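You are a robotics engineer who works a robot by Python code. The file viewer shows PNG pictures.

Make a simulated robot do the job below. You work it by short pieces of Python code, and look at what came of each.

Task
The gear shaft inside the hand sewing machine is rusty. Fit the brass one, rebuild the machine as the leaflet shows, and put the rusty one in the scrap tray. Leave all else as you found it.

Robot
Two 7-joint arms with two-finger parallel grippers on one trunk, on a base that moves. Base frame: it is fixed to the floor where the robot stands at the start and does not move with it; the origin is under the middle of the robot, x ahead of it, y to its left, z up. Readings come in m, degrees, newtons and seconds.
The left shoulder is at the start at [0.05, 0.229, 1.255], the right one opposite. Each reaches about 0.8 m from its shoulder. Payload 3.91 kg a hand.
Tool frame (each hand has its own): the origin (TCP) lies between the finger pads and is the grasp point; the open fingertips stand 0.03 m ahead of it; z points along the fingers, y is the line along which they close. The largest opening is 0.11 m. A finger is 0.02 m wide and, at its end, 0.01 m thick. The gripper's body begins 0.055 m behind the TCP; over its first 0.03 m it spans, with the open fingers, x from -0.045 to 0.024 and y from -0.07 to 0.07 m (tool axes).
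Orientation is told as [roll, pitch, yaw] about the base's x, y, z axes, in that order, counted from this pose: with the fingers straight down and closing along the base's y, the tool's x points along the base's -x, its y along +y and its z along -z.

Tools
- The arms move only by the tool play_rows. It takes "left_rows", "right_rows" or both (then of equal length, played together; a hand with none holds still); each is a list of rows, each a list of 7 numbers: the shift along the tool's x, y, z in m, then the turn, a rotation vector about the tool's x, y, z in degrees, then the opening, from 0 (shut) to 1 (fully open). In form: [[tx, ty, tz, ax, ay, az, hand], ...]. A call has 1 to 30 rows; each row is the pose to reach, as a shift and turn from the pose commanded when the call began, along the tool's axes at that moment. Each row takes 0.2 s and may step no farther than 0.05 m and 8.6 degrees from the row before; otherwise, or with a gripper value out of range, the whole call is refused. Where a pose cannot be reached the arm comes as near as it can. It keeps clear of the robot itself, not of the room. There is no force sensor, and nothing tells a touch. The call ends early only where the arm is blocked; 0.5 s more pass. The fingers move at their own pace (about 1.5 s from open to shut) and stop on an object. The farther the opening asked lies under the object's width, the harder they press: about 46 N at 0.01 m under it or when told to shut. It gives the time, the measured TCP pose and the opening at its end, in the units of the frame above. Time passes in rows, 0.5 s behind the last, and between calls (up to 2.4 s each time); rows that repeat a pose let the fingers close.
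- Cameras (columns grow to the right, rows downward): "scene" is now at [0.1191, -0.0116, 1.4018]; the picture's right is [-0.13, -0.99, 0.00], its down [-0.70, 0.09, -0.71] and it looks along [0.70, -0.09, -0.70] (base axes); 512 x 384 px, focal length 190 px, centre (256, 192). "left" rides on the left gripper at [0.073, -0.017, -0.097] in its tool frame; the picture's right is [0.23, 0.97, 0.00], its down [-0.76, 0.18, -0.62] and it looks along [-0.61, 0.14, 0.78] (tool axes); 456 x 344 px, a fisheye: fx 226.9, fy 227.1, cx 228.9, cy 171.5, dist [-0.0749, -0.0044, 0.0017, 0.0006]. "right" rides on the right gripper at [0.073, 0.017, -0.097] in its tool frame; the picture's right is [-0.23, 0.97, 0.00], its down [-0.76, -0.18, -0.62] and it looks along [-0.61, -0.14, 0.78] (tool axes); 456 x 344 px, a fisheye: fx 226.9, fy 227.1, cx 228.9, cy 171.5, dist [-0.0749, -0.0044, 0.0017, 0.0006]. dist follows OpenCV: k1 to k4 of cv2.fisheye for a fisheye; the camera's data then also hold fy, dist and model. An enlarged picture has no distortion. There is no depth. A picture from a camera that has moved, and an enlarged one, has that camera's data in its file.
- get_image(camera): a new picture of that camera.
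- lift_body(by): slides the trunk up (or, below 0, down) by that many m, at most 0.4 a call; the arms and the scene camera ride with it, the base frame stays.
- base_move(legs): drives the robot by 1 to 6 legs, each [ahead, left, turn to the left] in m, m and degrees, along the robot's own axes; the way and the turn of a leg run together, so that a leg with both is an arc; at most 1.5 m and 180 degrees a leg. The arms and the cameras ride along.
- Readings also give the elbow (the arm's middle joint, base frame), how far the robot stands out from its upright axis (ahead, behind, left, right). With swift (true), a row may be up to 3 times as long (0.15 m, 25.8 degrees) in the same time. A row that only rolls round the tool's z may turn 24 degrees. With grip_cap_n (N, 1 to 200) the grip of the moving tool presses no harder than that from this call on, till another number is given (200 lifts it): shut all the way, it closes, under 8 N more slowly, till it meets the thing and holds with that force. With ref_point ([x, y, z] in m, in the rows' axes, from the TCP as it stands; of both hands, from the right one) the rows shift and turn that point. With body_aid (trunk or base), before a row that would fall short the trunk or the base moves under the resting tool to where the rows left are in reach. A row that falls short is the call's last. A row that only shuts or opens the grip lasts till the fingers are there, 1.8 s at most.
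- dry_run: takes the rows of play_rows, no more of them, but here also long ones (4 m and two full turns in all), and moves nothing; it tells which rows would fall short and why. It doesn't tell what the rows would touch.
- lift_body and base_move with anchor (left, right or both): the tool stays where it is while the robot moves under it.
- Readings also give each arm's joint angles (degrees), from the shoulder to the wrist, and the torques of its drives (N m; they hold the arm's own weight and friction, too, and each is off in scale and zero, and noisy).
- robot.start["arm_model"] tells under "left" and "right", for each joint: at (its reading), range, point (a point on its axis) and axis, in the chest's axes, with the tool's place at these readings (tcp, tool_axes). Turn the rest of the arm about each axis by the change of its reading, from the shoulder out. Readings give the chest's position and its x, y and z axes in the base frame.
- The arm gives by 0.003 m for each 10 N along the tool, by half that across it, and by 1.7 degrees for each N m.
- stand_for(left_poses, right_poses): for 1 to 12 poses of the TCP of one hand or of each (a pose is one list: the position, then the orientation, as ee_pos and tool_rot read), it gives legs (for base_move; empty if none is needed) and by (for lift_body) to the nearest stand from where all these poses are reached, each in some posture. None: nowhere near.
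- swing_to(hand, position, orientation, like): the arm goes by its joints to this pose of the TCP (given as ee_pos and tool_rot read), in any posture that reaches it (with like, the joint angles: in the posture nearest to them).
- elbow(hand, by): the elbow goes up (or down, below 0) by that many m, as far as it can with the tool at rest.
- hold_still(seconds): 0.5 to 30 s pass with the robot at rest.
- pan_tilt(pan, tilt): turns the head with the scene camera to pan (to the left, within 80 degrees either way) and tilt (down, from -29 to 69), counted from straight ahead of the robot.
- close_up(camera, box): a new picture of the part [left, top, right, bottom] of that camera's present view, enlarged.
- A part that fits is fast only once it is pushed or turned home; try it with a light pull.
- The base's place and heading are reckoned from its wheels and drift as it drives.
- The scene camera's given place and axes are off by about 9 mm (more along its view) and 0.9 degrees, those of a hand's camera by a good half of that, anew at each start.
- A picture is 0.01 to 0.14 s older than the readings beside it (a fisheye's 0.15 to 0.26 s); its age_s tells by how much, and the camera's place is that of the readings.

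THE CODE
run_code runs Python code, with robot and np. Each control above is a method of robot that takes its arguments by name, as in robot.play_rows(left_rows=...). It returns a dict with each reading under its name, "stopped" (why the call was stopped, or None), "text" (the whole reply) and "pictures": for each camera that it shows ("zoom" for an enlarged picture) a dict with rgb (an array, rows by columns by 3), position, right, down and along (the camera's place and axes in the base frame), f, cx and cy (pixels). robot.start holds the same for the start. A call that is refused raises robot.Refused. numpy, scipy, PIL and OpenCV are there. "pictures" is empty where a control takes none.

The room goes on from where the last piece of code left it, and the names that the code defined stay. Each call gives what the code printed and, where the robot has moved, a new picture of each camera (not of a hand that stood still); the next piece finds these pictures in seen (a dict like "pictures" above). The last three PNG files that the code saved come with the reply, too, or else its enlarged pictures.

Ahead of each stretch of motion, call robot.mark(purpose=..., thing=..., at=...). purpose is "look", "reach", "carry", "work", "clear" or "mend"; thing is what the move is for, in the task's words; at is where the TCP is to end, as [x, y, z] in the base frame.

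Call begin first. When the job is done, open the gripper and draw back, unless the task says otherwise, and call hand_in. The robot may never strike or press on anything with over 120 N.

Request:
begin()

```text
The code runs in /workdir/runs/start0.
time: 0.0
left_ee_pos: [0.3125, 0.1657, 1.301]
left_tool_rot: [0.0, 0.0, 0.0]
left_gripper_width: 0.11
left_joint angles: [114.3, 44.0, -68.9, 115.8, -54.9, 113.9, -97.0]
left_joint torques: [9.93, -0.73, 4.08, -2.95, -0.03, 0.06, -0.01]
left_elbow: [0.2644, 0.4324, 1.3568]
right_ee_pos: [0.3426, -0.084, 1.2201]
right_tool_rot: [0.1, 0.0, -0.1]
right_gripper_width: 0.1099
right_joint angles: [98.1, 29.4, -68.1, 115.2, -71.7, 109.7, -89.4]
right_joint torques: [15.29, 0.43, 7.6, -1.21, -0.03, 0.02, 0.05]
right_elbow: [0.3263, -0.367, 1.3029]
trunk travel left (down, up): [-0.475, 0.028]
robot x, y, heading: [-0.0008, -0.0018, -0.2]
stands out: [0.396, 0.295, 0.498, 0.431]
chest position: [-0.0001, 0.0007, 1.2553]
chest axes: [[1.0, 0.0, 0.0], [0.0, 1.0, 0.0], [0.0, 0.0, 1.0]]
head pan, tilt: [-7.3, 44.7]
at 0 s; pictures: scene, right, left
```

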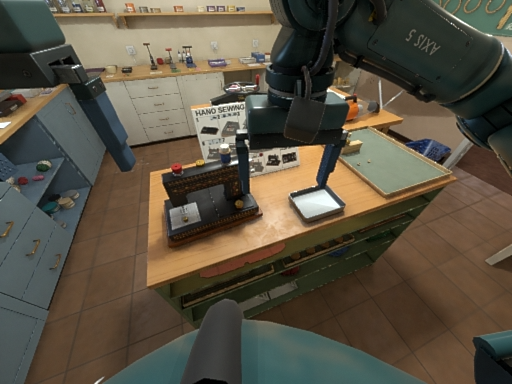

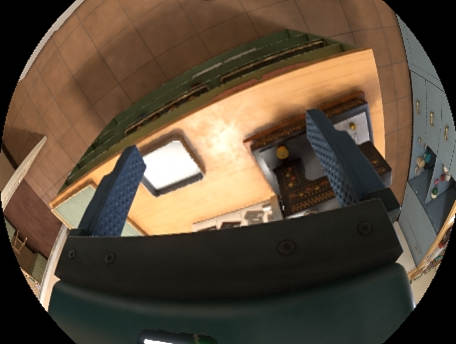

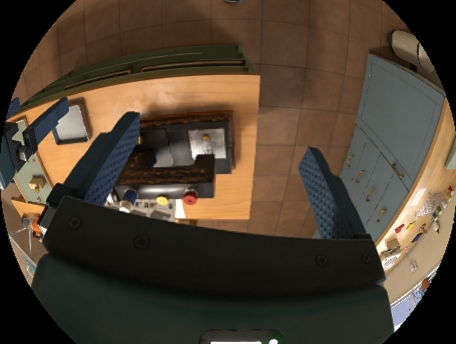

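```python
print(robot.start.keys())
print(robot.start['arm_model'])
for k,v in robot.start['pictures'].items():
    print(k,{a:b for a,b in v.items() if a!='rgb'})
from PIL import Image
def save(p,name):
    Image.fromarray(np.asarray(p['rgb']).astype(np.uint8)).save(name)
r=robot.close_up(camera='scene',box=[150,140,280,250]); save(r['pictures']['zoom'],'a.png'); print(r['text'])
print({a:b for a,b in r['pictures']['zoom'].items() if a!='rgb'}, r['pictures']['zoom']['rgb'].shape)
r=robot.close_up(camera='scene',box=[180,85,310,182]); save(r['pictures']['zoom'],'b.png')
r=robot.close_up(camera='scene',box=[280,90,460,230]); save(r['pictures']['zoom'],'c.png')
```

```text
dict_keys(['stopped', 'text', 'time', 'left_ee_pos', 'left_tool_rot', 'left_gripper_width', 'left_joint angles', 'left_joint torques', 'left_elbow', 'right_ee_pos', 'right_tool_rot', 'right_gripper_width', 'right_joint angles', 'right_joint torques', 'right_elbow', 'trunk travel left (down, up)', 'robot x, y, heading', 'stands out', 'chest position', 'chest axes', 'head pan, tilt', 'pictures', 'arm_model'])
{'left': {'at': [114.33, 43.96, -68.94, 115.83, -54.88, 113.89, -97.03], 'range': [[-66.0, 170.0], [-23.0, 147.0], [-147.0, 147.0], [2.0, 144.0], [-164.0, 164.0], [-115.0, 115.0], [-172.0, 172.0]], 'point': [[0.05, 0.1646, 0.0], [0.05, 0.229, 0.0], [0.111, 0.2936, 0.0276], [0.2622, 0.4307, 0.1038], [0.2886, 0.3503, 0.1533], [0.3115, 0.1653, 0.236], [0.3115, 0.1652, 0.181]], 'axis': [[0.0, -1.0, 0.0], [-0.412, 0.0, 0.9112], [-0.6559, -0.6941, -0.2966], [0.6117, -0.2587, -0.7476], [-0.1122, 0.9071, -0.4057], [0.9924, 0.1228, 0.0], [-0.0001, 0.0007, 1.0]], 'slides': [False, False, False, False, False, False, False], 'tcp': [0.3115, 0.1651, 0.046], 'tool_axes': [[-1.0, -0.0005, -0.0001], [-0.0005, 1.0, -0.0007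], [0.0001, -0.0007, -1.0]]}, 'right': {'at': [98.12, 29.4, -68.09, 115.22, -71.69, 109.73, -89.44], 'range': [[-66.0, 170.0], [-23.0, 147.0], [-147.0, 147.0], [2.0, 144.0], [-164.0, 164.0], [-115.0, 115.0], [-172.0, 172.0]], 'point': [[0.05, -0.1646, 0.0], [0.05, -0.229, 0.0], [0.1302, -0.2747, 0.0114], [0.3253, -0.365, 0.0468], [0.3436, -0.2767, 0.0854], [0.3421, -0.0849, 0.1547], [0.3422, -0.0847, 0.0997]], 'axis': [[0.0, -1.0, 0.0], [0.1413, 0.0, -0.99], [0.8625, -0.4909, 0.1231], [-0.3124, -0.3251, 0.8926], [-0.0073, 0.9404, 0.3399], [-1.0, -0.0075, -0.0007], [0.0007, 0.0025, -1.0]], 'slides': [False, False, False, False, False, False, False], 'tcp': [0.3423, -0.0844, -0.0353], 'tool_axes': [[-1.0, 0.0023, -0.0007], [0.0023, 1.0, 0.0025], [0.0007, 0.0025, -1.0]]}}
scene {'position': array([ 0.1191, -0.0116,  1.4018]), 'right': array([-0.1274, -0.9919,  0.    ]), 'down': array([-0.6982,  0.0897, -0.7103]), 'along': array([ 0.7045, -0.0905, -0.7039]), 'f': 190.4, 'cx': 256.0, 'cy': 192.0, 'age_s': 0.026}
right {'position': array([ 0.2687, -0.0674,  1.3168]), 'right': array([0.231 , 0.9729, 0.0026]), 'down': array([ 0.761 , -0.1824,  0.6226]), 'along': array([ 0.6062, -0.1419, -0.7825]), 'f': 226.9, 'cx': 228.9, 'cy': 171.5, 'fy': 227.1, 'dist': array([-0.0749, -0.0044,  0.0017,  0.0006]), 'model': 'fisheye', 'age_s': 0.194}
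left {'position': array([0.2386, 0.1489, 1.3973]), 'right': array([-2.280e-01,  9.736e-01, -6.000e-04]), 'down': array([0.7614, 0.1787, 0.6231]), 'along': array([ 0.6068,  0.1415, -0.7821]), 'f': 226.9, 'cx': 228.9, 'cy': 171.5, 'fy': 227.1, 'dist': array([-0.0749, -0.0044,  0.0017,  0.0006]), 'model': 'fisheye', 'age_s': 0.21}
3.49 times; it has an f, cx and cy of its own
{'position': array([ 0.1191, -0.0116,  1.4018]), 'right': array([-0.1274, -0.9919,  0.    ]), 'down': array([-0.6982,  0.0897, -0.7103]), 'along': array([ 0.7045, -0.0905, -0.7039]), 'f': 664.7, 'cx': 399.1, 'cy': 181.5, 'age_s': 0.026} (384, 512, 3)
at 0 s; pictures: a.png, b.png, c.png
```

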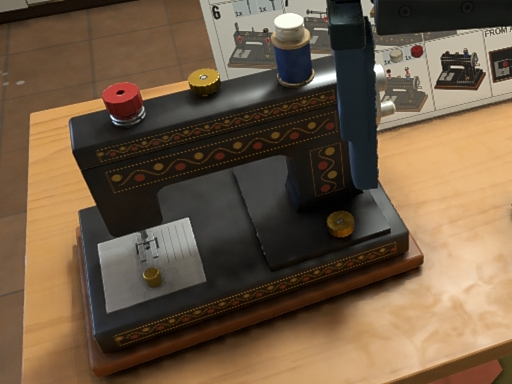

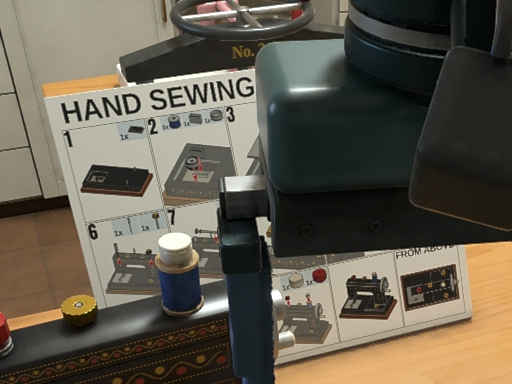

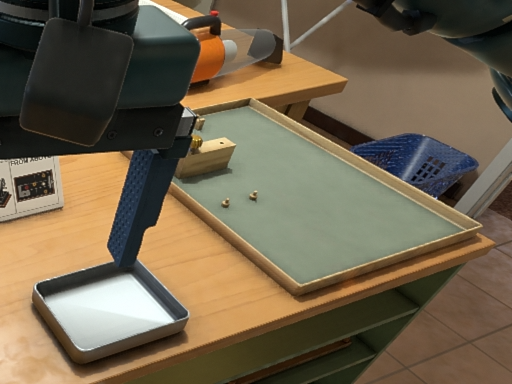

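```python
import cv2, pickle, json
from scipy.spatial.transform import Rotation as Rot
R0=np.diag([-1.,1.,-1.])
def rpy2R(rpy): return Rot.from_euler('xyz',rpy,degrees=True).as_matrix()@R0
def R2rpy(R): return Rot.from_matrix(R@R0.T).as_euler('xyz',degrees=True)
def ray(p,u,v):
    if p.get('model')=='fisheye':
        K=np.array([[p['f'],0,p['cx']],[0,p['fy'],p['cy']],[0,0,1.]])
        xd=(u-p['cx'])/p['f']; yd=(v-p['cy'])/p['fy']; td=np.hypot(xd,yd); k=p['dist']; t=td
        for i in range(20):
            t=t-(t*(1+k[0]*t**2+k[1]*t**4+k[2]*t**6+k[3]*t**8)-td)/(1+3*k[0]*t**2+5*k[1]*t**4+7*k[2]*t**6+9*k[3]*t**8)
        s=np.sin(t)/max(td,1e-9); c=np.array([xd*s,yd*s,np.cos(t)])
    else:
        c=np.array([(u-p['cx'])/p['f'],(v-p['cy'])/p['f'],1.])
    d=c[0]*np.array(p['right'])+c[1]*np.array(p['down'])+c[2]*np.array(p['along'])
    return np.array(p['position']),d/np.linalg.norm(d)
def proj(p,X):
    d=np.array(X)-np.array(p['position']); c=np.array([d@p['right'],d@p['down'],d@p['along']])
    if p.get('model')=='fisheye':
        r=np.hypot(c[0],c[1]); t=np.arctan2(r,c[2]); k=p['dist']; td=t*(1+k[0]*t**2+k[1]*t**4+k[2]*t**6+k[3]*t**8)
        return np.array([p['cx']+p['f']*td*c[0]/r,p['cy']+p['fy']*td*c[1]/r])
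    return np.array([p['cx']+p['f']*c[0]/c[2],p['cy']+p['f']*c[1]/c[2]])
def onz(p,u,v,z):
    o,d=ray(p,u,v); return o+d*(z-o[2])/d[2]
def tri(*obs):
    A=np.zeros((3,3));b=np.zeros(3)
    for p,u,v in obs:
        o,d=ray(p,u,v);M=np.eye(3)-np.outer(d,d);A+=M;b+=M@o
    X=np.linalg.solve(A,b)
    return X,[np.round(proj(p,X)-np.array([u,v]),1) for p,u,v in obs]
def zoom(cam,box,name=None):
    p=robot.close_up(camera=cam,box=[int(x) for x in box])['pictures']['zoom']
    if name: save(p,name)
    return p
np.set_printoptions(precision=4,suppress=True)
S0=robot.start['pictures']
zl=zoom('left',[110,90,270,230],'a.png')
zr=zoom('right',[230,80,400,230],'b.png')
zs=zoom('scene',[150,140,280,250])
print(zl['rgb'].shape,zr['rgb'].shape)
print(tri((S0['scene'],147,287),(S0['left'],260,75),(S0['right'],372,49)))
print(tri((S0['scene'],177,167),(S0['left'],190,199)))
print(tri((S0['scene'],239,203),(S0['right'],283,152)))
```

```text
(456, 456, 3) (456, 456, 3)
(array([0.3449, 0.2544, 0.86  ]), [array([ 1.1, -2.4]), array([ 1.6, -1.1]), array([-0.7, -0.8])])
(array([0.56  , 0.1472, 1.0878]), [array([ 0.3, -1. ]), array([ 0.8, -1.2])])
(array([ 0.554 , -0.0117,  0.9193]), [array([0.7, 0.5]), array([1.1, 0.7])])
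at 0 s; pictures: a.png, b.png
```

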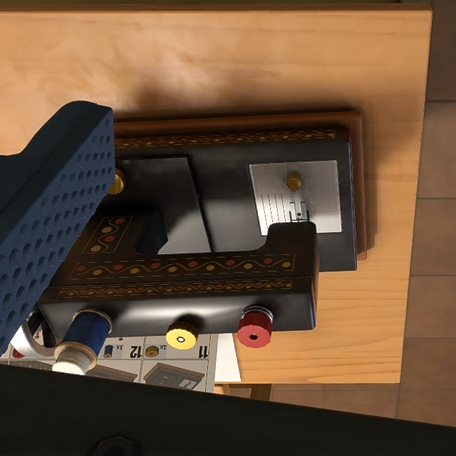

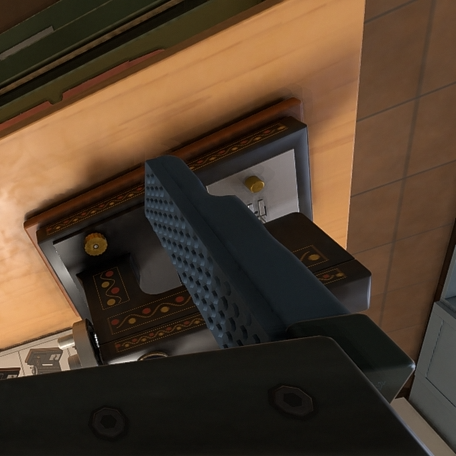

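```python
from scipy.spatial.transform import Slerp
ST=dict(robot.start)
CMD={}; GR={'left':1.0,'right':1.0}
def meas(h,st=None):
    st=st or ST
    return np.array(st[h+'_ee_pos'],float),rpy2R(st[h+'_tool_rot'])
def sync(h):
    CMD[h]=meas(h)
for h in ('left','right'): sync(h)
def upd(r):
    for k,v in r.items():
        if k not in('pictures',): ST[k]=v
    return r
def show(h=None):
    for hh in ([h] if h else ['left','right']):
        p,R=meas(hh)
        print(hh,'pos',p,'rpy',ST[hh+'_tool_rot'],'w',ST[hh+'_gripper_width'],'err mm',np.round((p-CMD[hh][0])*1000,1),'errdeg',np.round(Rot.from_matrix(R@CMD[hh][1].T).as_rotvec(degrees=True),1),'q',ST[hh+'_joint angles'],'elb',ST[hh+'_elbow'])
    print('t',ST['time'],'stopped',ST.get('stopped'))
def torow(h,p,R,g):
    p0,Rc=CMD[h]
    return list(map(float,Rc.T@(np.array(p)-p0)))+list(map(float,Rot.from_matrix(Rc.T@R).as_rotvec(degrees=True)))+[float(g)]
def seg(a,b,step=0.04,astep=7.5,n=None):
    (p0,Ra,g0),(p1,Rb,g1)=a,b
    ang=np.degrees(Rot.from_matrix(Ra.T@Rb).magnitude())
    n=n or int(max(1,np.ceil(np.linalg.norm(np.array(p1)-p0)/step-1e-6),np.ceil(ang/astep-1e-6)))
    s=Slerp([0,1],Rot.from_matrix([Ra,Rb]))
    return [(np.array(p0)+(np.array(p1)-p0)*i/n,s(i/n).as_matrix(),g0+(g1-g0)*i/n) for i in range(1,n+1)]
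def path(h,wps,start=None):
    # wps: list of dict(p,R,g,step,astep,n)
    cur=start or (CMD[h][0],CMD[h][1],GR[h]); out=[]
    for w in wps:
        nx=(np.array(w.get('p',cur[0]),float),w.get('R',cur[1]),w.get('g',cur[2]))
        out+=seg(cur,nx,w.get('step',0.04),w.get('astep',7.5),w.get('n')); cur=nx
    return out
def play(left=None,right=None,dry=False,**kw):
    P={k:list(v) for k,v in (('left',left),('right',right)) if v}
    n=max(len(v) for v in P.values())
    for k in P: P[k]+= [P[k][-1]]*(n-len(P[k]))
    if dry:
        idx=list(range(n)) if n<=30 else sorted(set(np.round(np.linspace(0,n-1,30)).astype(int)))
        r=robot.dry_run(**{k+'_rows':[torow(k,*v[i]) for i in idx] for k,v in P.items()}); print(r['text']); return r
    for i in range(0,n,30):
        r=upd(robot.play_rows(**{k+'_rows':[torow(k,*x) for x in v[i:i+30]] for k,v in P.items()},**kw))
        for k,v in P.items():
            x=v[i:i+30][-1]; CMD[k]=(np.array(x[0]),x[1]); GR[k]=x[2]
        if r['stopped']:
            print('STOPPED',r['stopped']); print(r['text'])
            for k in P: sync(k)
            break
    return r
for nm,uv in dict(fl=(147,287),fr=(455,178),bl=(150,172),tray=(317,204),leafR=(300,166)).items(): print(nm,onz(S0['scene'],*uv,0.86))
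P=path('right',[dict(p=[0.40,-0.36,1.16])])
play(right=P,dry=True)
robot.mark(purpose='look',thing='leaflet',at=[0.40,-0.36,1.16])
r=play(right=P); print(r['text']); print(r['pictures'].keys()); show()
```

```text
fl [0.3388 0.2557 0.86  ]
fr [ 0.6368 -0.9542  0.86  ]
bl [0.8499 0.3778 0.86  ]
tray [ 0.5676 -0.303   0.86  ]
leafR [ 0.8069 -0.308   0.86  ]
every row is in reach
time: 2.2
left_ee_pos: [0.3125, 0.166, 1.301]
left_tool_rot: [-0.1, 0.0, 0.0]
left_gripper_width: 0.11
left_joint angles: [114.1, 44.1, -69.0, 116.2, -55.1, 113.7, -97.0]
left_joint torques: [10.13, -1.12, 3.73, -3.04, 0.0, 0.07, 0.04]
left_elbow: [0.2653, 0.4302, 1.3598]
right_ee_pos: [0.3979, -0.3592, 1.1577]
right_tool_rot: [0.2, 0.0, -0.1]
right_gripper_width: 0.1099
right_joint angles: [93.5, 73.4, -77.2, 110.0, -83.2, 104.7, -142.3]
right_joint torques: [12.28, -0.43, 8.46, -0.33, -0.12, 0.14, 0.05]
right_elbow: [0.1566, -0.5232, 1.268]
right joints allow a turn about the tool's z of: [310.0, -30.0]
trunk travel left (down, up): [-0.475, 0.028]
robot x, y, heading: [-0.0008, -0.0018, -0.2]
stands out: [0.446, 0.295, 0.499, 0.585]
chest position: [0.0004, 0.0001, 1.2571]
chest axes: [[1.0, 0.0, 0.0], [0.0, 1.0, -0.0002], [0.0, 0.0002, 1.0]]
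head pan, tilt: [-7.3, 44.7]
dict_keys([])
left pos [0.3125 0.166  1.301 ] rpy [-0.1, 0.0, 0.0] w 0.11 err mm [0.  0.3 0. ] errdeg [-0.1  0.   0. ] q [114.1, 44.1, -69.0, 116.2, -55.1, 113.7, -97.0] elb [0.2653, 0.4302, 1.3598]
right pos [ 0.3979 -0.3592  1.1577] rpy [0.2, 0.0, -0.1] w 0.1099 err mm [-2.1  0.8 -2.3] errdeg [ 0.1 -0.   0. ] q [93.5, 73.4, -77.2, 110.0, -83.2, 104.7, -142.3] elb [0.1566, -0.5232, 1.268]
t 2.2 stopped None
at 2 s; pictures: scene, right
```

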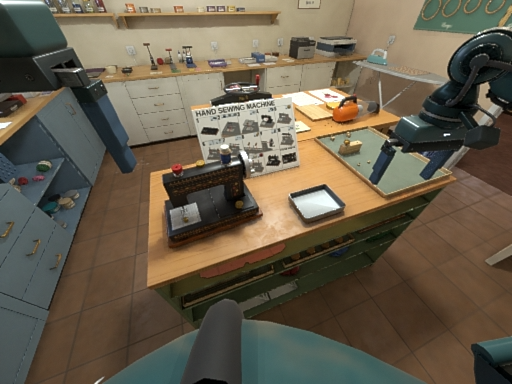

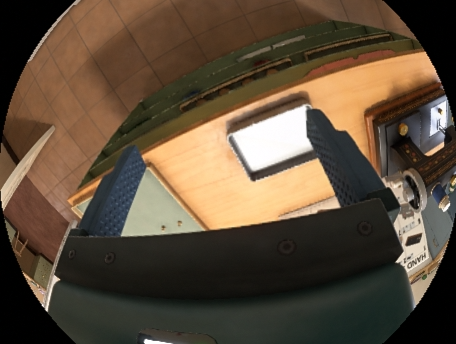

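```python
S1=dict(seen)
def big(p,name,s=2):
    im=Image.fromarray(np.asarray(p['rgb']).astype(np.uint8)); im.resize((im.width*s,im.height*s),Image.LANCZOS).save(name)
big(zoom('scene',[186,90,306,180]),'a.png')
big(zoom('scene',[188,92,263,148]),'b.png')
big(zoom('scene',[230,92,305,148]),'c.png')
```

```text
at 2 s; pictures: a.png, b.png, c.png
```

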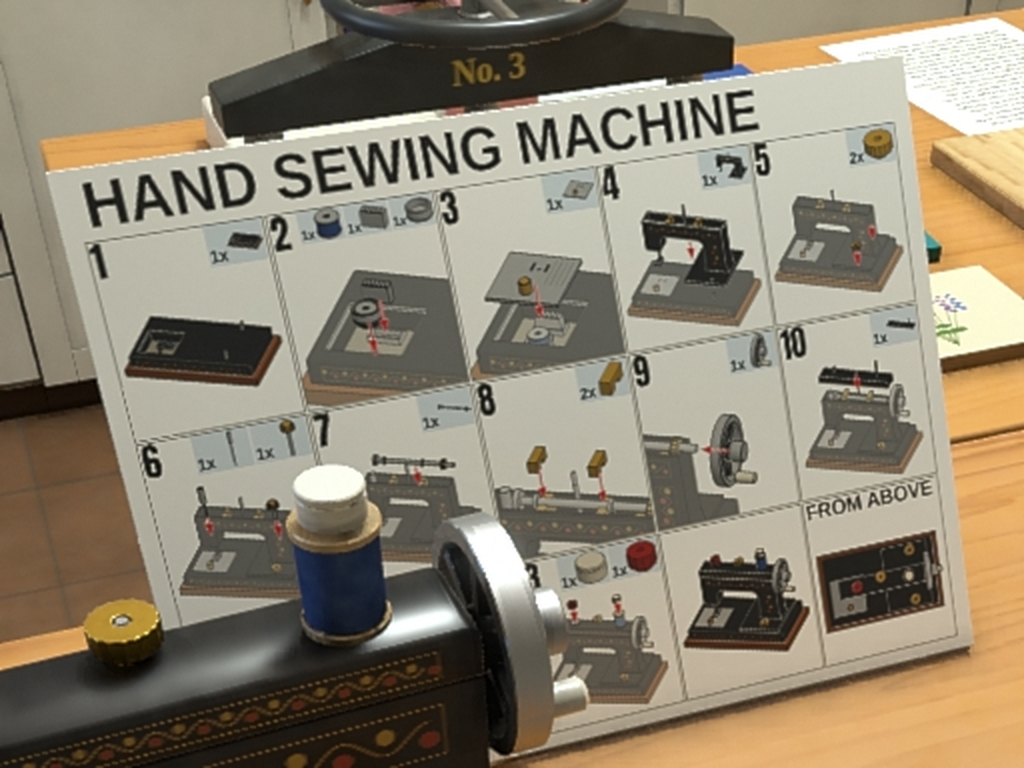

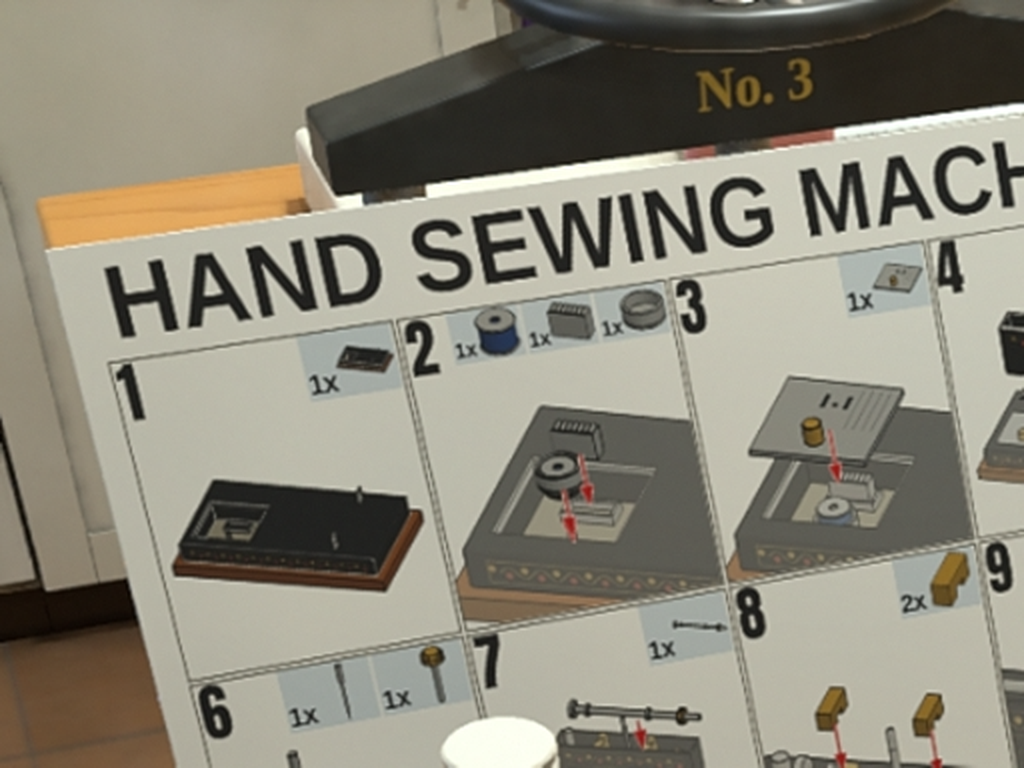

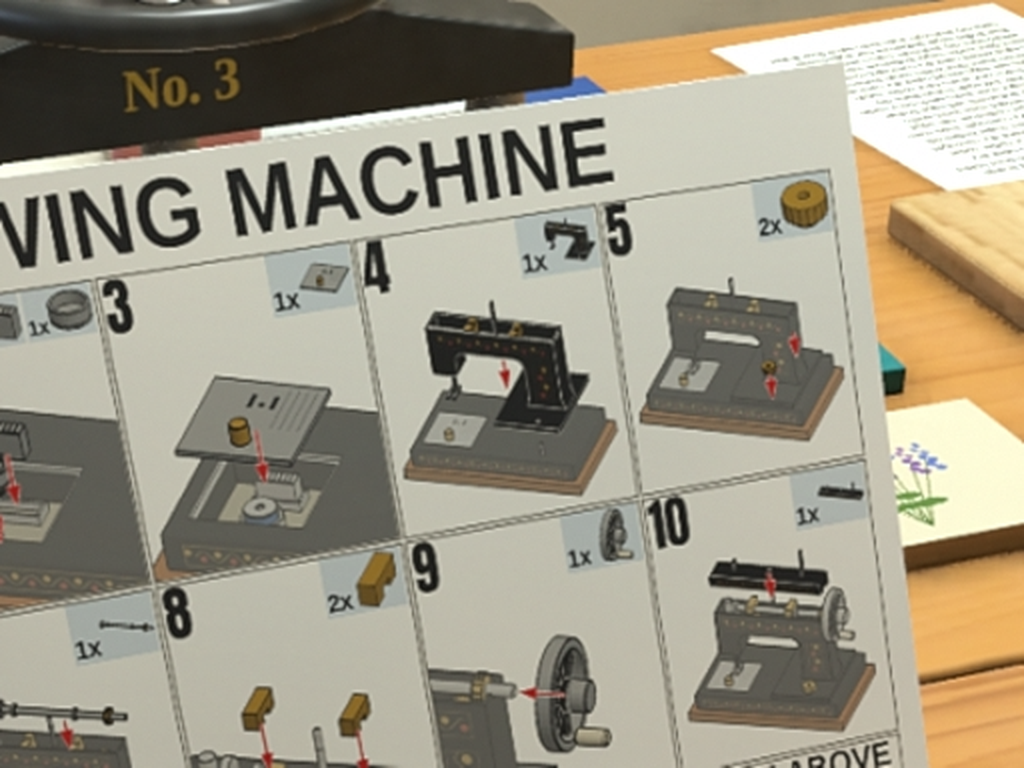

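```python
big(zoom('scene',[196,128,266,180]),'a.png')
big(zoom('scene',[235,122,305,175]),'b.png')
big(zoom('scene',[315,120,395,180]),'c.png')
```

```text
at 2 s; pictures: a.png, b.png, c.png
```

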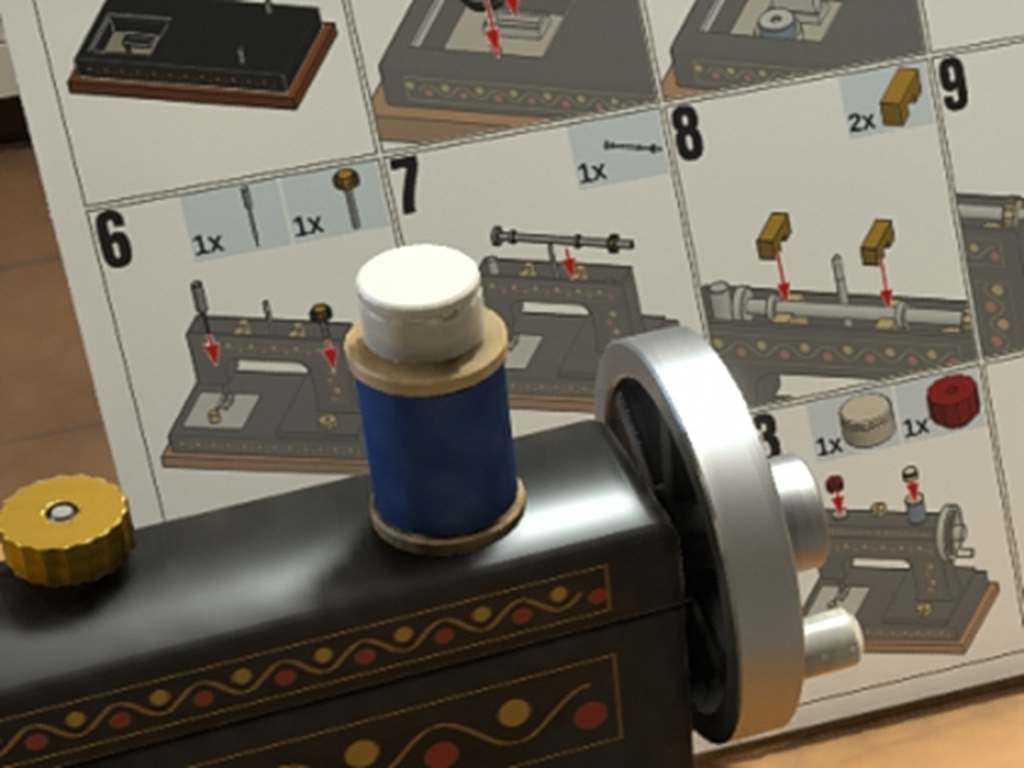

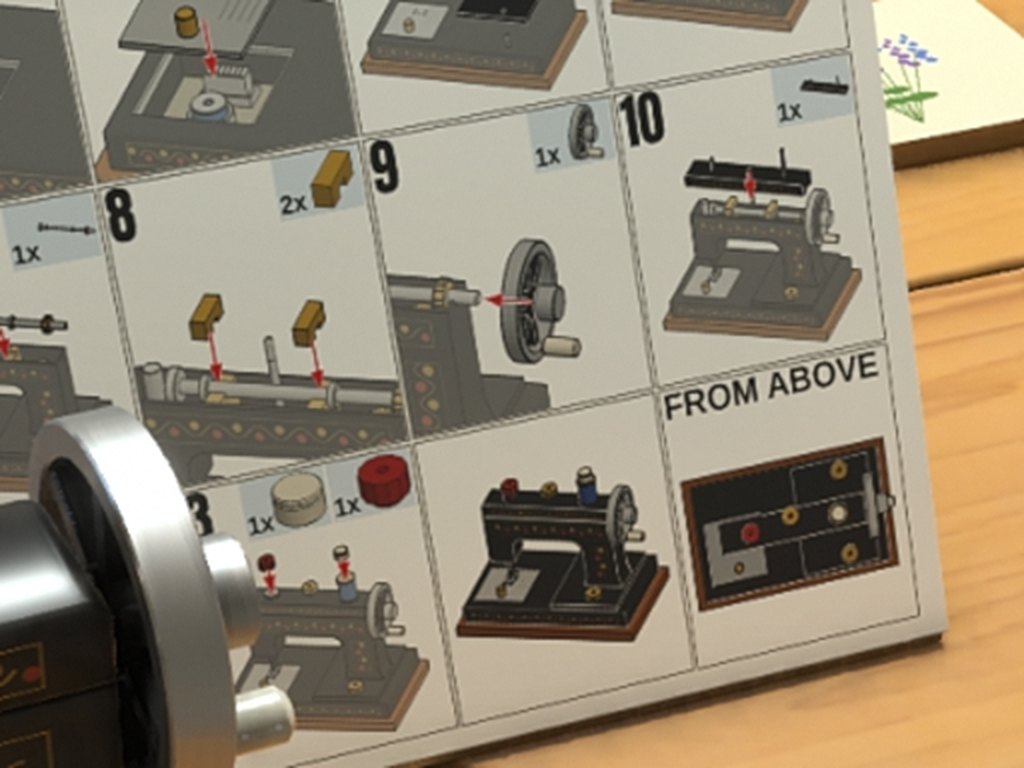

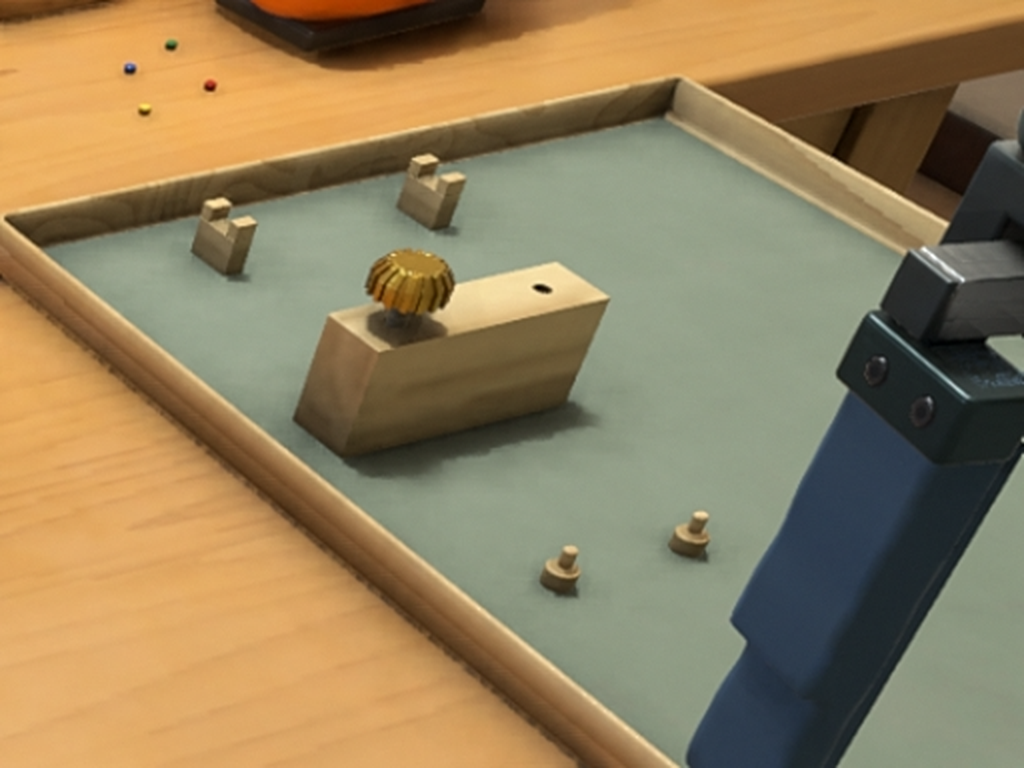

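```python
def bigr(p,name,s=2,rot=180):
    im=Image.fromarray(np.asarray(p['rgb']).astype(np.uint8)).rotate(rot); im.resize((im.width*s,im.height*s),Image.LANCZOS).save(name)
bigr(zoom('left',[105,165,205,235]),'a.png')
bigr(zoom('right',[370,150,456,290]),'b.png')
big(zoom('scene',[160,135,260,210]),'c.png')
```

```text
at 2 s; pictures: a.png, b.png, c.png
```

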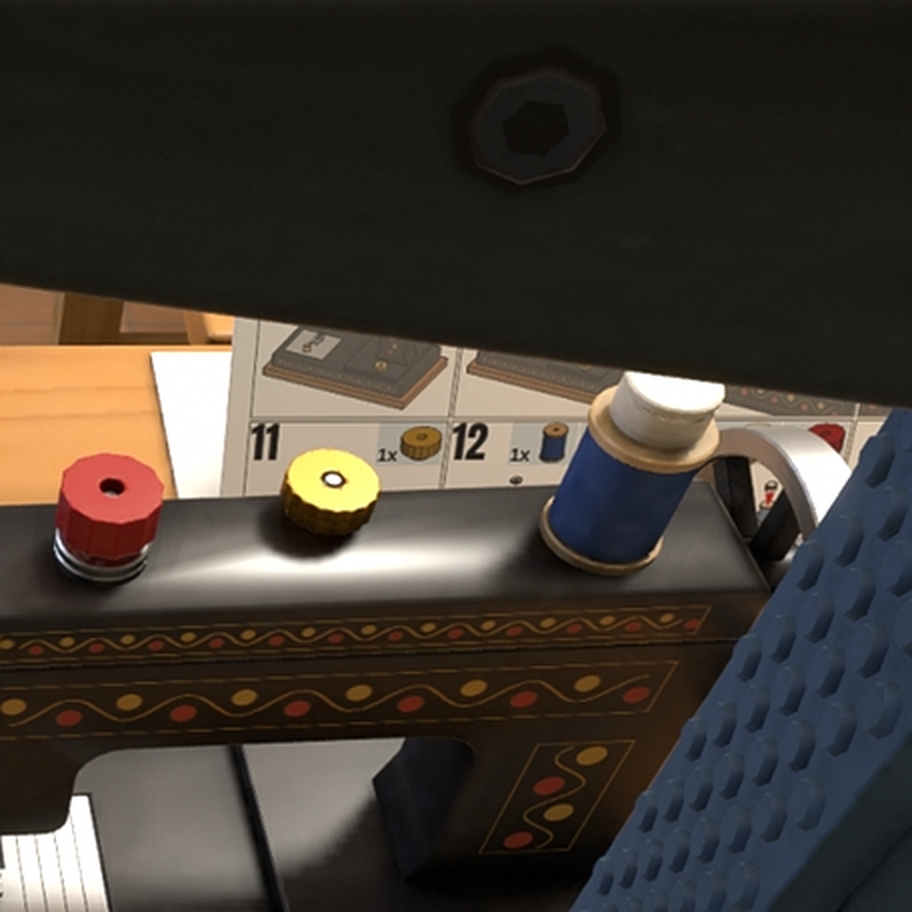

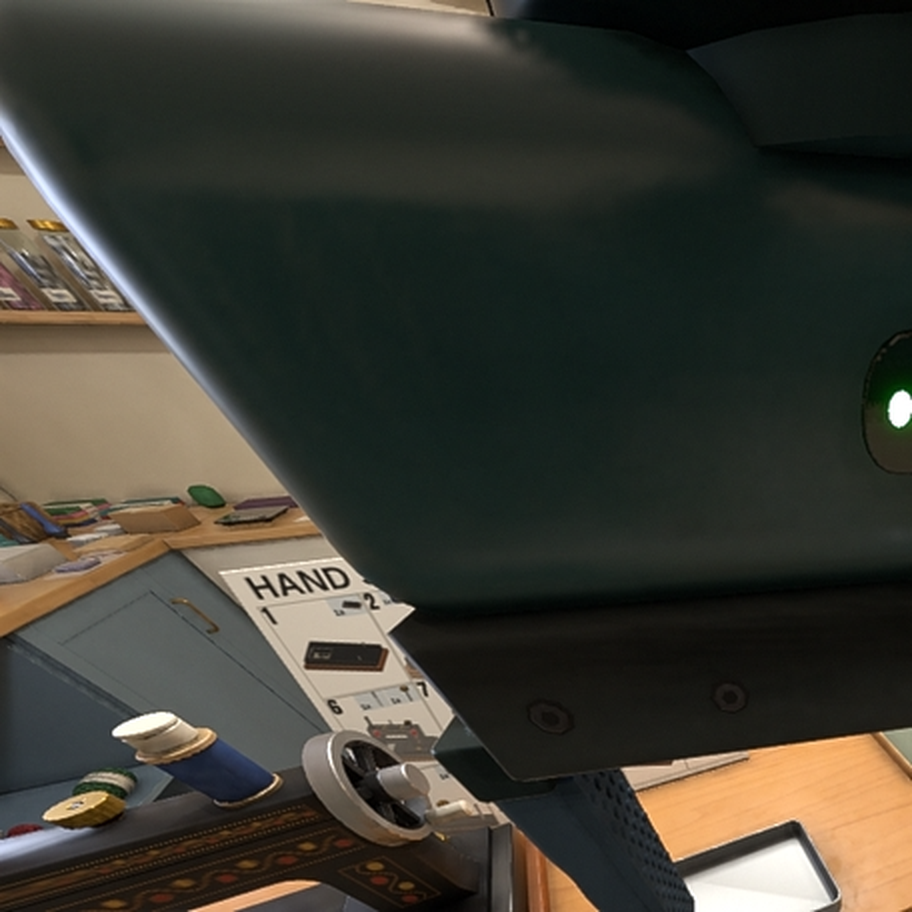

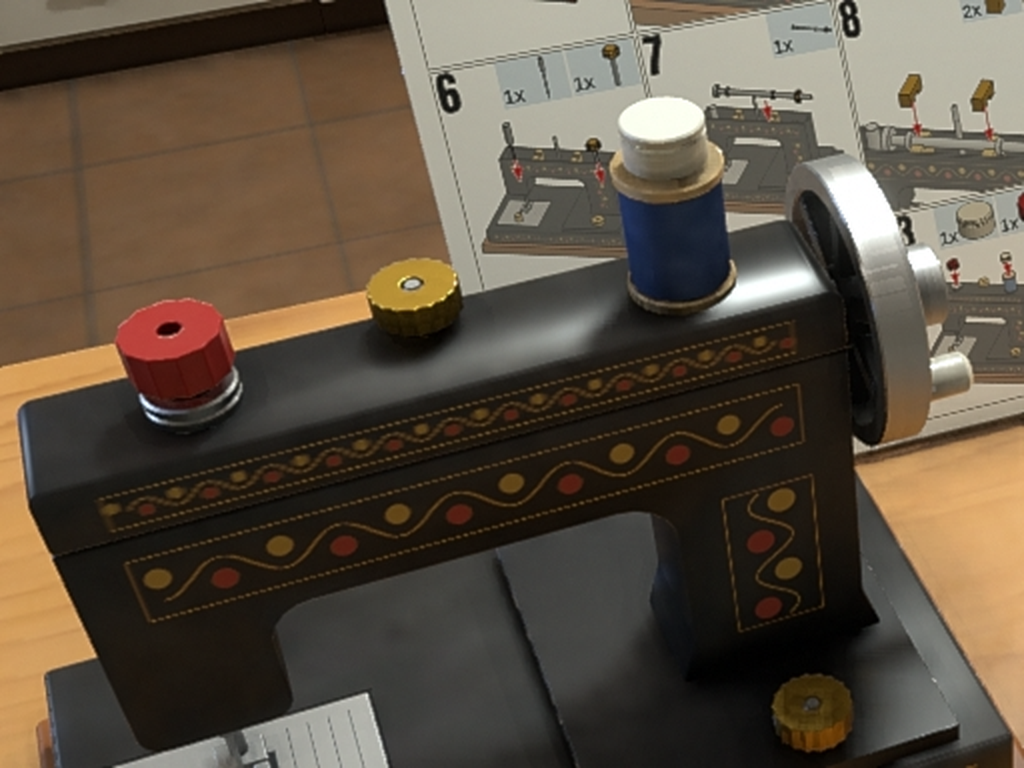

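```python
bigr(zoom('left',[100,0,330,100]),'a.png')
bigr(zoom('right',[60,130,230,260]),'b.png')
zt=zoom('scene',[315,120,395,180])
for nm,uv,z in [('gear top',(410,268),0.945),('block FL bottom',(348,455),0.865),('block FR bottom',(567,402),0.865),('block BL bottom',(294,418),0.865),('V1',(230,275),0.865),('V2',(437,230),0.865),('peg1',(560,582),0.865),('peg2',(688,547),0.865)]:
    print(nm,onz(zt,uv[0]/2,uv[1]/2,z))
o=onz(zt,348/2,455/2,0.865)
for z in (0.90,0.91,0.92,0.93,0.94): print(z,onz(zt,381/2,350/2,z))
print(proj(S0['left'],[0.2,0.15,0.]),proj(S0['left'],[0.2,0.15,0.3]),proj(S0['left'],[0.3,0.0,0.3]),onz(S0['left'],232,2,0.2))
```

```text
gear top [ 0.8619 -0.5376  0.945 ]
block FL bottom [ 0.8599 -0.5396  0.865 ]
block FR bottom [ 0.8843 -0.6433  0.865 ]
block BL bottom [ 0.8872 -0.5299  0.865 ]
V1 [ 0.9956 -0.5501  0.865 ]
V2 [ 1.0208 -0.6563  0.865 ]
peg1 [ 0.7723 -0.58    0.865 ]
peg2 [ 0.7865 -0.6382  0.865 ]
0.9 [ 0.8778 -0.5497  0.9   ]
0.91 [ 0.8628 -0.539   0.91  ]
0.92 [ 0.8477 -0.5283  0.92  ]
0.93 [ 0.8326 -0.5176  0.93  ]
0.94 [ 0.8176 -0.5069  0.94  ]
[230.7181  18.6121] [231.1778  17.147 ] [195.1849  30.0522] [0.1057 0.1329 0.2   ]
at 2 s; pictures: a.png, b.png
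```

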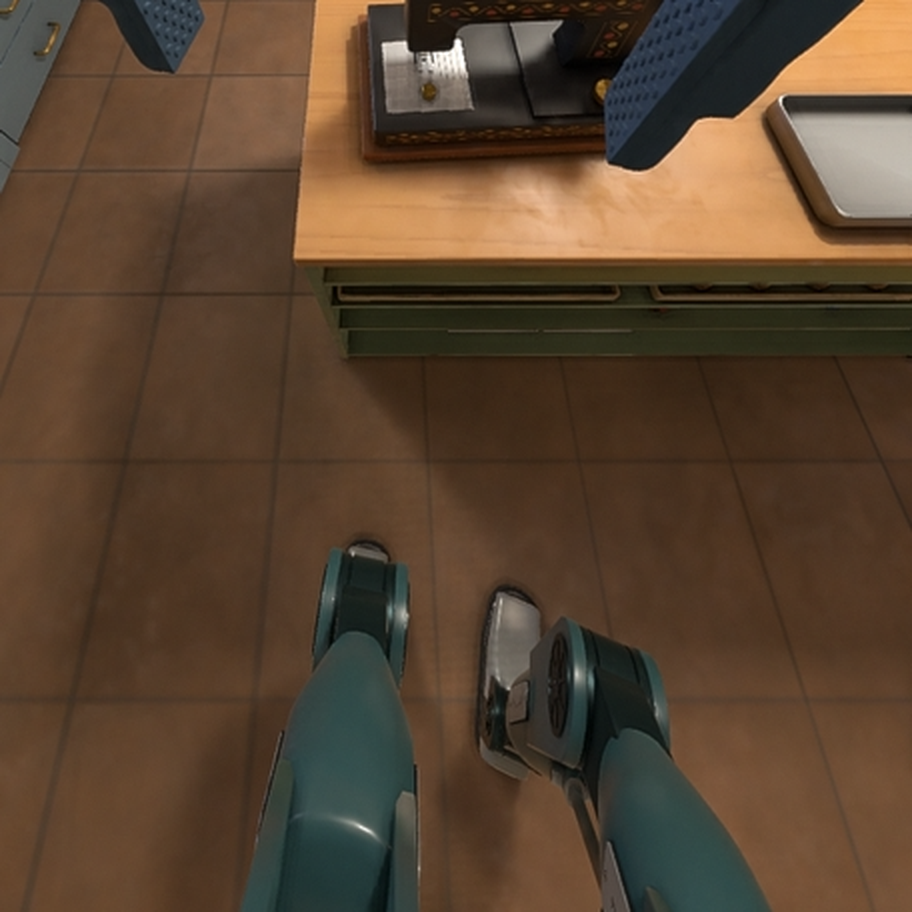

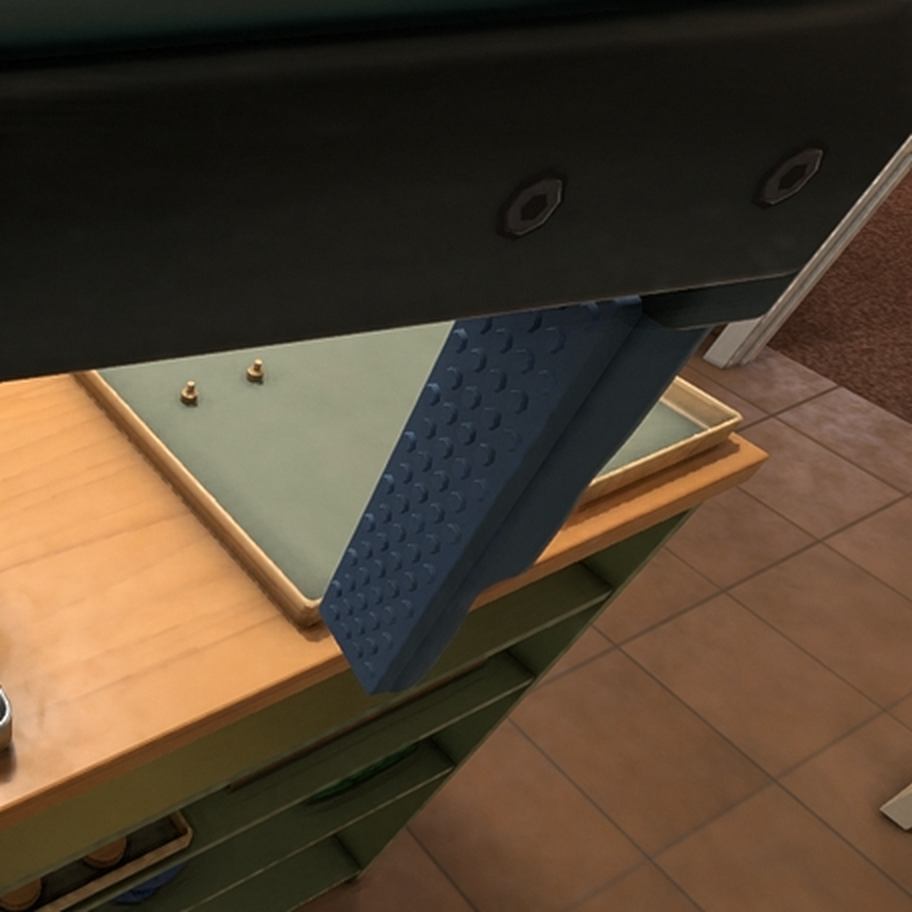

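```python
big(zoom('scene',[140,200,360,330]),'a.png')
zl=zoom('left',[100,0,330,100])
for nm,uv,z in [('foot',(365,542),0.02),('foot2',(512,587),0.02),('knee',(365,555),0.5),('knee2',(570,620),0.5),('cab',(345,357),0.0),('cab2',(900,356),0.0),('top',(294,262),0.86),('top2',(900,262),0.86)]:
    print(nm,onz(zl,455.5-uv[0]/2,455.5-uv[1]/2,z))
```

```text
foot [0.0908 0.1309 0.02  ]
foot2 [ 0.0948 -0.1353  0.02  ]
knee [0.1316 0.1347 0.5   ]
knee2 [ 0.134  -0.1013  0.5   ]
cab [0.3604 0.2426 0.    ]
cab2 [ 0.6406 -0.9442 -0.    ]
top [0.3467 0.2508 0.86  ]
top2 [ 0.4755 -0.2982  0.86  ]
at 2 s; pictures: a.png
```

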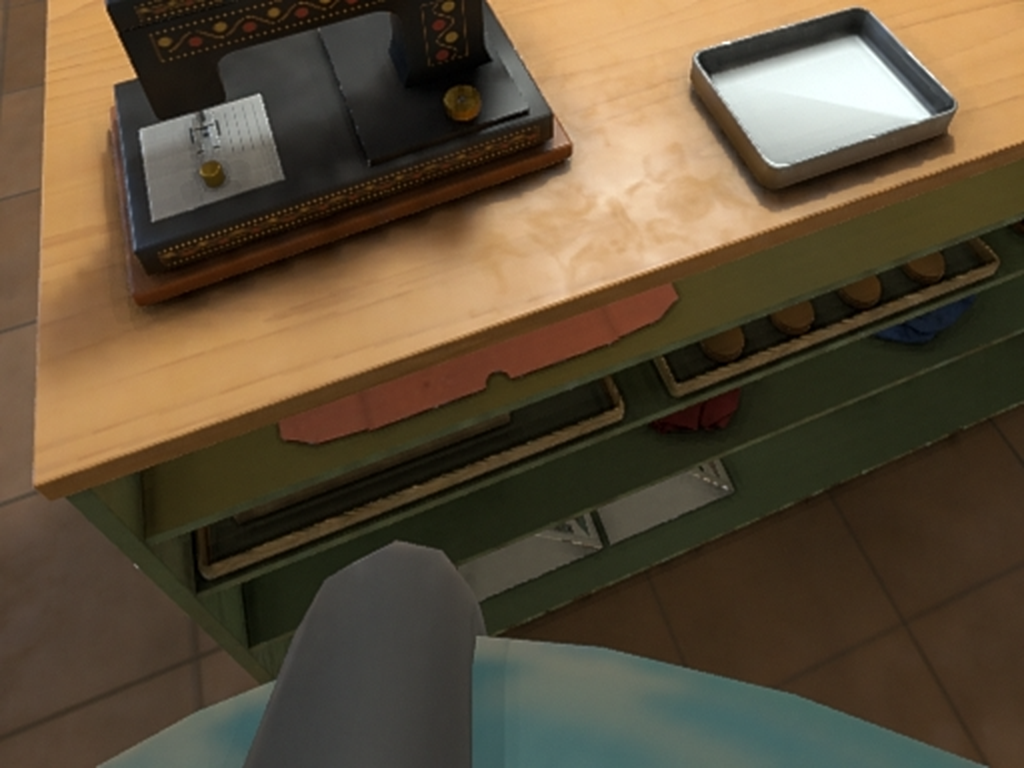

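```python
from scipy.optimize import least_squares
AM=robot.start['arm_model']
def fk_chest(h,q):
    m=AM[h]; T=np.eye(4); pts=[]
    for i in range(7):
        a=np.array(m['axis'][i]);a=a/np.linalg.norm(a);p=np.array(m['point'][i])
        pts.append((T@np.r_[p,1])[:3])
        Rr=Rot.from_rotvec(a*np.radians(q[i]-m['at'][i])).as_matrix()
        Ti=np.eye(4);Ti[:3,:3]=Rr;Ti[:3,3]=p-Rr@p; T=T@Ti
    return (T@np.r_[m['tcp'],1])[:3],T[:3,:3]@np.array(m['tool_axes']).T,pts
def ik_chest(h,p,R,q0,w=0.0005):
    lo,hi=np.array(AM[h]['range']).T
    def f(q):
        pp,RR,_=fk_chest(h,q)
        return np.r_[(pp-p)*1000,Rot.from_matrix(RR@R.T).as_rotvec(degrees=True)*3,(q-q0)*w*10]
    s=least_squares(f,np.clip(q0,lo+1.01,hi-1.01),bounds=(lo+1,hi-1))
    return s.x,np.linalg.norm(s.fun[:6])
for h in('left','right'): print(fk_chest(h,ST[h+'_joint angles'])[0]+ST['chest position'],ST[h+'_ee_pos'])
for vs in(-0.46,-0.5):
  for nm,h,(u,v,z) in [('brass','right',(0.333,-0.912,0.945)),('brass up','right',(0.333,-0.912,1.02)),('gear','right',(0.19,-0.33,1.04)),('gear up','right',(0.19,-0.33,1.13)),('scrap','right',(0.09,-0.6,0.91)),('nut','left',(0.19,-0.235,1.09)),('park','left',(0.04,-0.3,0.9)),('parkL','left',(0.2,-0.5,0.9)),('V','right',(0.444,-0.995,0.92))]:
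    q,e=ik_chest(h,np.array([u+0.25,v-vs,z-1.256]),R0,np.array(ST[h+'_joint angles'],float))
    print(vs,nm,np.round(q),round(e,1))
```

```text
[0.3118 0.1653 1.3009] [0.3125, 0.166, 1.301]
[ 0.3987 -0.359   1.1569] [0.3979, -0.3592, 1.1577]
-0.46 brass [  80.   46.  -97.   50.  -90.   72. -171.] 19.1
-0.46 brass up [  87.   48.  -95.   54.  -90.   81. -171.] 15.9
-0.46 gear [  84.  -10.  -88.   67.  -96.   91. -103.] 0.0
-0.46 gear up [  95.  -10.  -84.   66.  -88.   97. -104.] 0.0
-0.46 scrap [  62.   43.  -91.  120. -117.   83. -102.] 0.0
-0.46 nut [  92.   52.  -87.  108.  -88.   93. -124.] 0.0
-0.46 park [  68.   48. -104.  129. -121.   77.  -94.] 0.0
-0.46 parkL [  76.    4. -102.   74. -100.   74. -106.] 0.0
-0.46 V [  78.   35. -106.   28.  -90.   53. -171.] 97.0
-0.5 brass [  79.   43.  -94.   50.  -90.   75. -171.] 6.3
-0.5 brass up [  86.   45.  -92.   53.  -90.   84. -171.] 2.4
-0.5 gear [  85.  -18.  -88.   55.  -96.   90. -106.] 0.0
-0.5 gear up [  95.  -19.  -84.   54.  -88.   97. -107.] 0.0
-0.5 scrap [  62.   36.  -91.  117. -118.   85.  -98.] 0.0
-0.5 nut [  92.   58.  -87.  108.  -88.   93. -130.] 0.0
-0.5 park [  68.   57. -104.  130. -121.   74. -101.] 0.0
-0.5 parkL [  76.   11. -102.   81. -102.   74. -107.] 0.0
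-0.5 V [  78.   33. -104.   28.  -90.   56. -171.] 84.4
at 2 s; pictures: none, as the robot has not moved
```

```python
th=np.radians(13.4); U=np.array([np.cos(th),np.sin(th),0]); V=np.array([-np.sin(th),np.cos(th),0]); Z=np.array([0,0,1.])
O=np.array([0.345,0.252,0])
tgt=O-0.25*U-0.48*V
c,s=np.cos(th/2),np.sin(th/2)
leg=[float(c*tgt[0]+s*tgt[1]),float(-s*tgt[0]+c*tgt[1]),13.4]; print(tgt,leg)
Rz=lambda d: Rot.from_euler('z',d,degrees=True).as_matrix()
robot.mark(purpose='reach',thing='hand sewing machine',at=list(map(float,tgt+Rz(13.4)@CMD['left'][0])))
r=upd(robot.base_move(legs=[leg])); print(r['text'])
r=upd(robot.pan_tilt(pan=8,tilt=45))
for h in('left','right'): sync(h)
show()
```

```text
[ 0.213  -0.2729  0.    ] [0.179754191262868, -0.2958619966688781, 13.4]
time: 9.2
left_ee_pos: [0.4459, -0.0142, 1.3017]
left_tool_rot: [0.1, 0.0, 11.6]
left_gripper_width: 0.11
left_joint angles: [114.1, 44.1, -69.0, 116.2, -55.1, 113.7, -97.0]
left_joint torques: [10.12, -0.72, 3.51, -2.82, -0.02, 0.06, 0.02]
left_elbow: [0.3449, 0.2376, 1.3589]
right_ee_pos: [0.6368, -0.5086, 1.1583]
right_tool_rot: [0.0, 0.0, 11.5]
right_gripper_width: 0.1099
right_joint angles: [93.6, 73.4, -77.2, 110.0, -83.2, 104.8, -142.2]
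right_joint torques: [11.88, 0.14, 8.34, -0.54, -0.02, 0.02, 0.04]
right_elbow: [0.4319, -0.7147, 1.2676]
trunk travel left (down, up): [-0.477, 0.026]
robot x, y, heading: [0.176, -0.2365, 11.7]
stands out: [0.446, 0.295, 0.498, 0.585]
chest position: [0.1756, -0.2387, 1.2564]
chest axes: [[0.9794, 0.2021, 0.0], [-0.2021, 0.9794, 0.0], [0.0, 0.0, 1.0]]
head pan, tilt: [-7.3, 44.7]
stopped in leg 1: the robot was blocked (the scanner: something stands in the base's way); the commanded pose is now the measured one
left pos [ 0.4459 -0.0142  1.3016] rpy [0.1, 0.0, 11.6] w 0.11 err mm [0. 0. 0.] errdeg [0. 0. 0.] q [114.1, 44.1, -69.0, 116.2, -55.1, 113.7, -97.0] elb [0.3449, 0.2376, 1.3589]
right pos [ 0.6368 -0.5086  1.1583] rpy [0.0, 0.0, 11.5] w 0.1099 err mm [0. 0. 0.] errdeg [0. 0. 0.] q [93.6, 73.4, -77.2, 110.0, -83.2, 104.8, -142.2] elb [0.4319, -0.7147, 1.2676]
t 10.4 stopped None
at 10 s; pictures: scene, right, left
```

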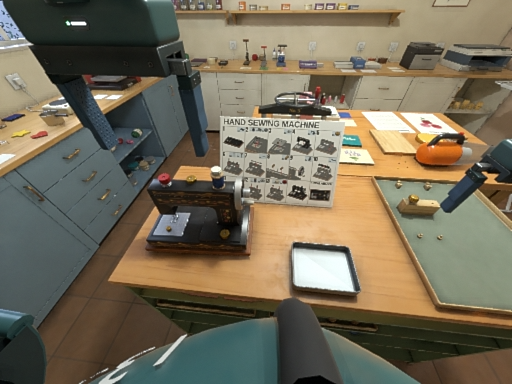

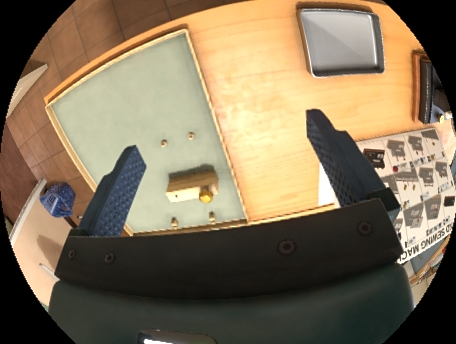

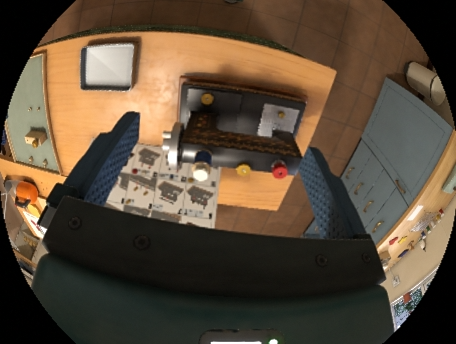

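```python
S2=dict(seen)
for k,v in S2.items(): print(k,{a:b for a,b in v.items() if a!='rgb'})
Z2={}
Z2['s1']=zoom('scene',[140,160,265,255]); big(Z2['s1'],'a.png')
Z2['l1']=zoom('left',[160,70,310,200]); bigr(Z2['l1'],'b.png')
Z2['s2']=zoom('scene',[215,150,300,214]); big(Z2['s2'],'c.png')
```

```text
scene {'position': array([ 0.2882, -0.202 ,  1.4035]), 'right': array([ 0.3354, -0.9421,  0.    ]), 'down': array([-0.6661, -0.2371, -0.7072]), 'along': array([ 0.6663,  0.2372, -0.707 ]), 'f': 190.4, 'cx': 256.0, 'cy': 192.0, 'age_s': 0.032}
right {'position': array([ 0.5619, -0.5068,  1.2543]), 'right': array([0.0293, 0.9996, 0.0018]), 'down': array([ 0.7812, -0.024 ,  0.6238]), 'along': array([ 0.6235, -0.0169, -0.7816]), 'f': 226.9, 'cx': 228.9, 'cy': 171.5, 'fy': 227.1, 'dist': array([-0.0749, -0.0044,  0.0017,  0.0006]), 'model': 'fisheye', 'age_s': 0.167}
left {'position': array([ 0.3768, -0.0448,  1.3968]), 'right': array([-0.4192,  0.9079,  0.0011]), 'down': array([0.7107, 0.3275, 0.6226]), 'along': array([ 0.5649,  0.2617, -0.7825]), 'f': 226.9, 'cx': 228.9, 'cy': 171.5, 'fy': 227.1, 'dist': array([-0.0749, -0.0044,  0.0017,  0.0006]), 'model': 'fisheye', 'age_s': 0.183}
at 10 s; pictures: a.png, b.png, c.png
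```

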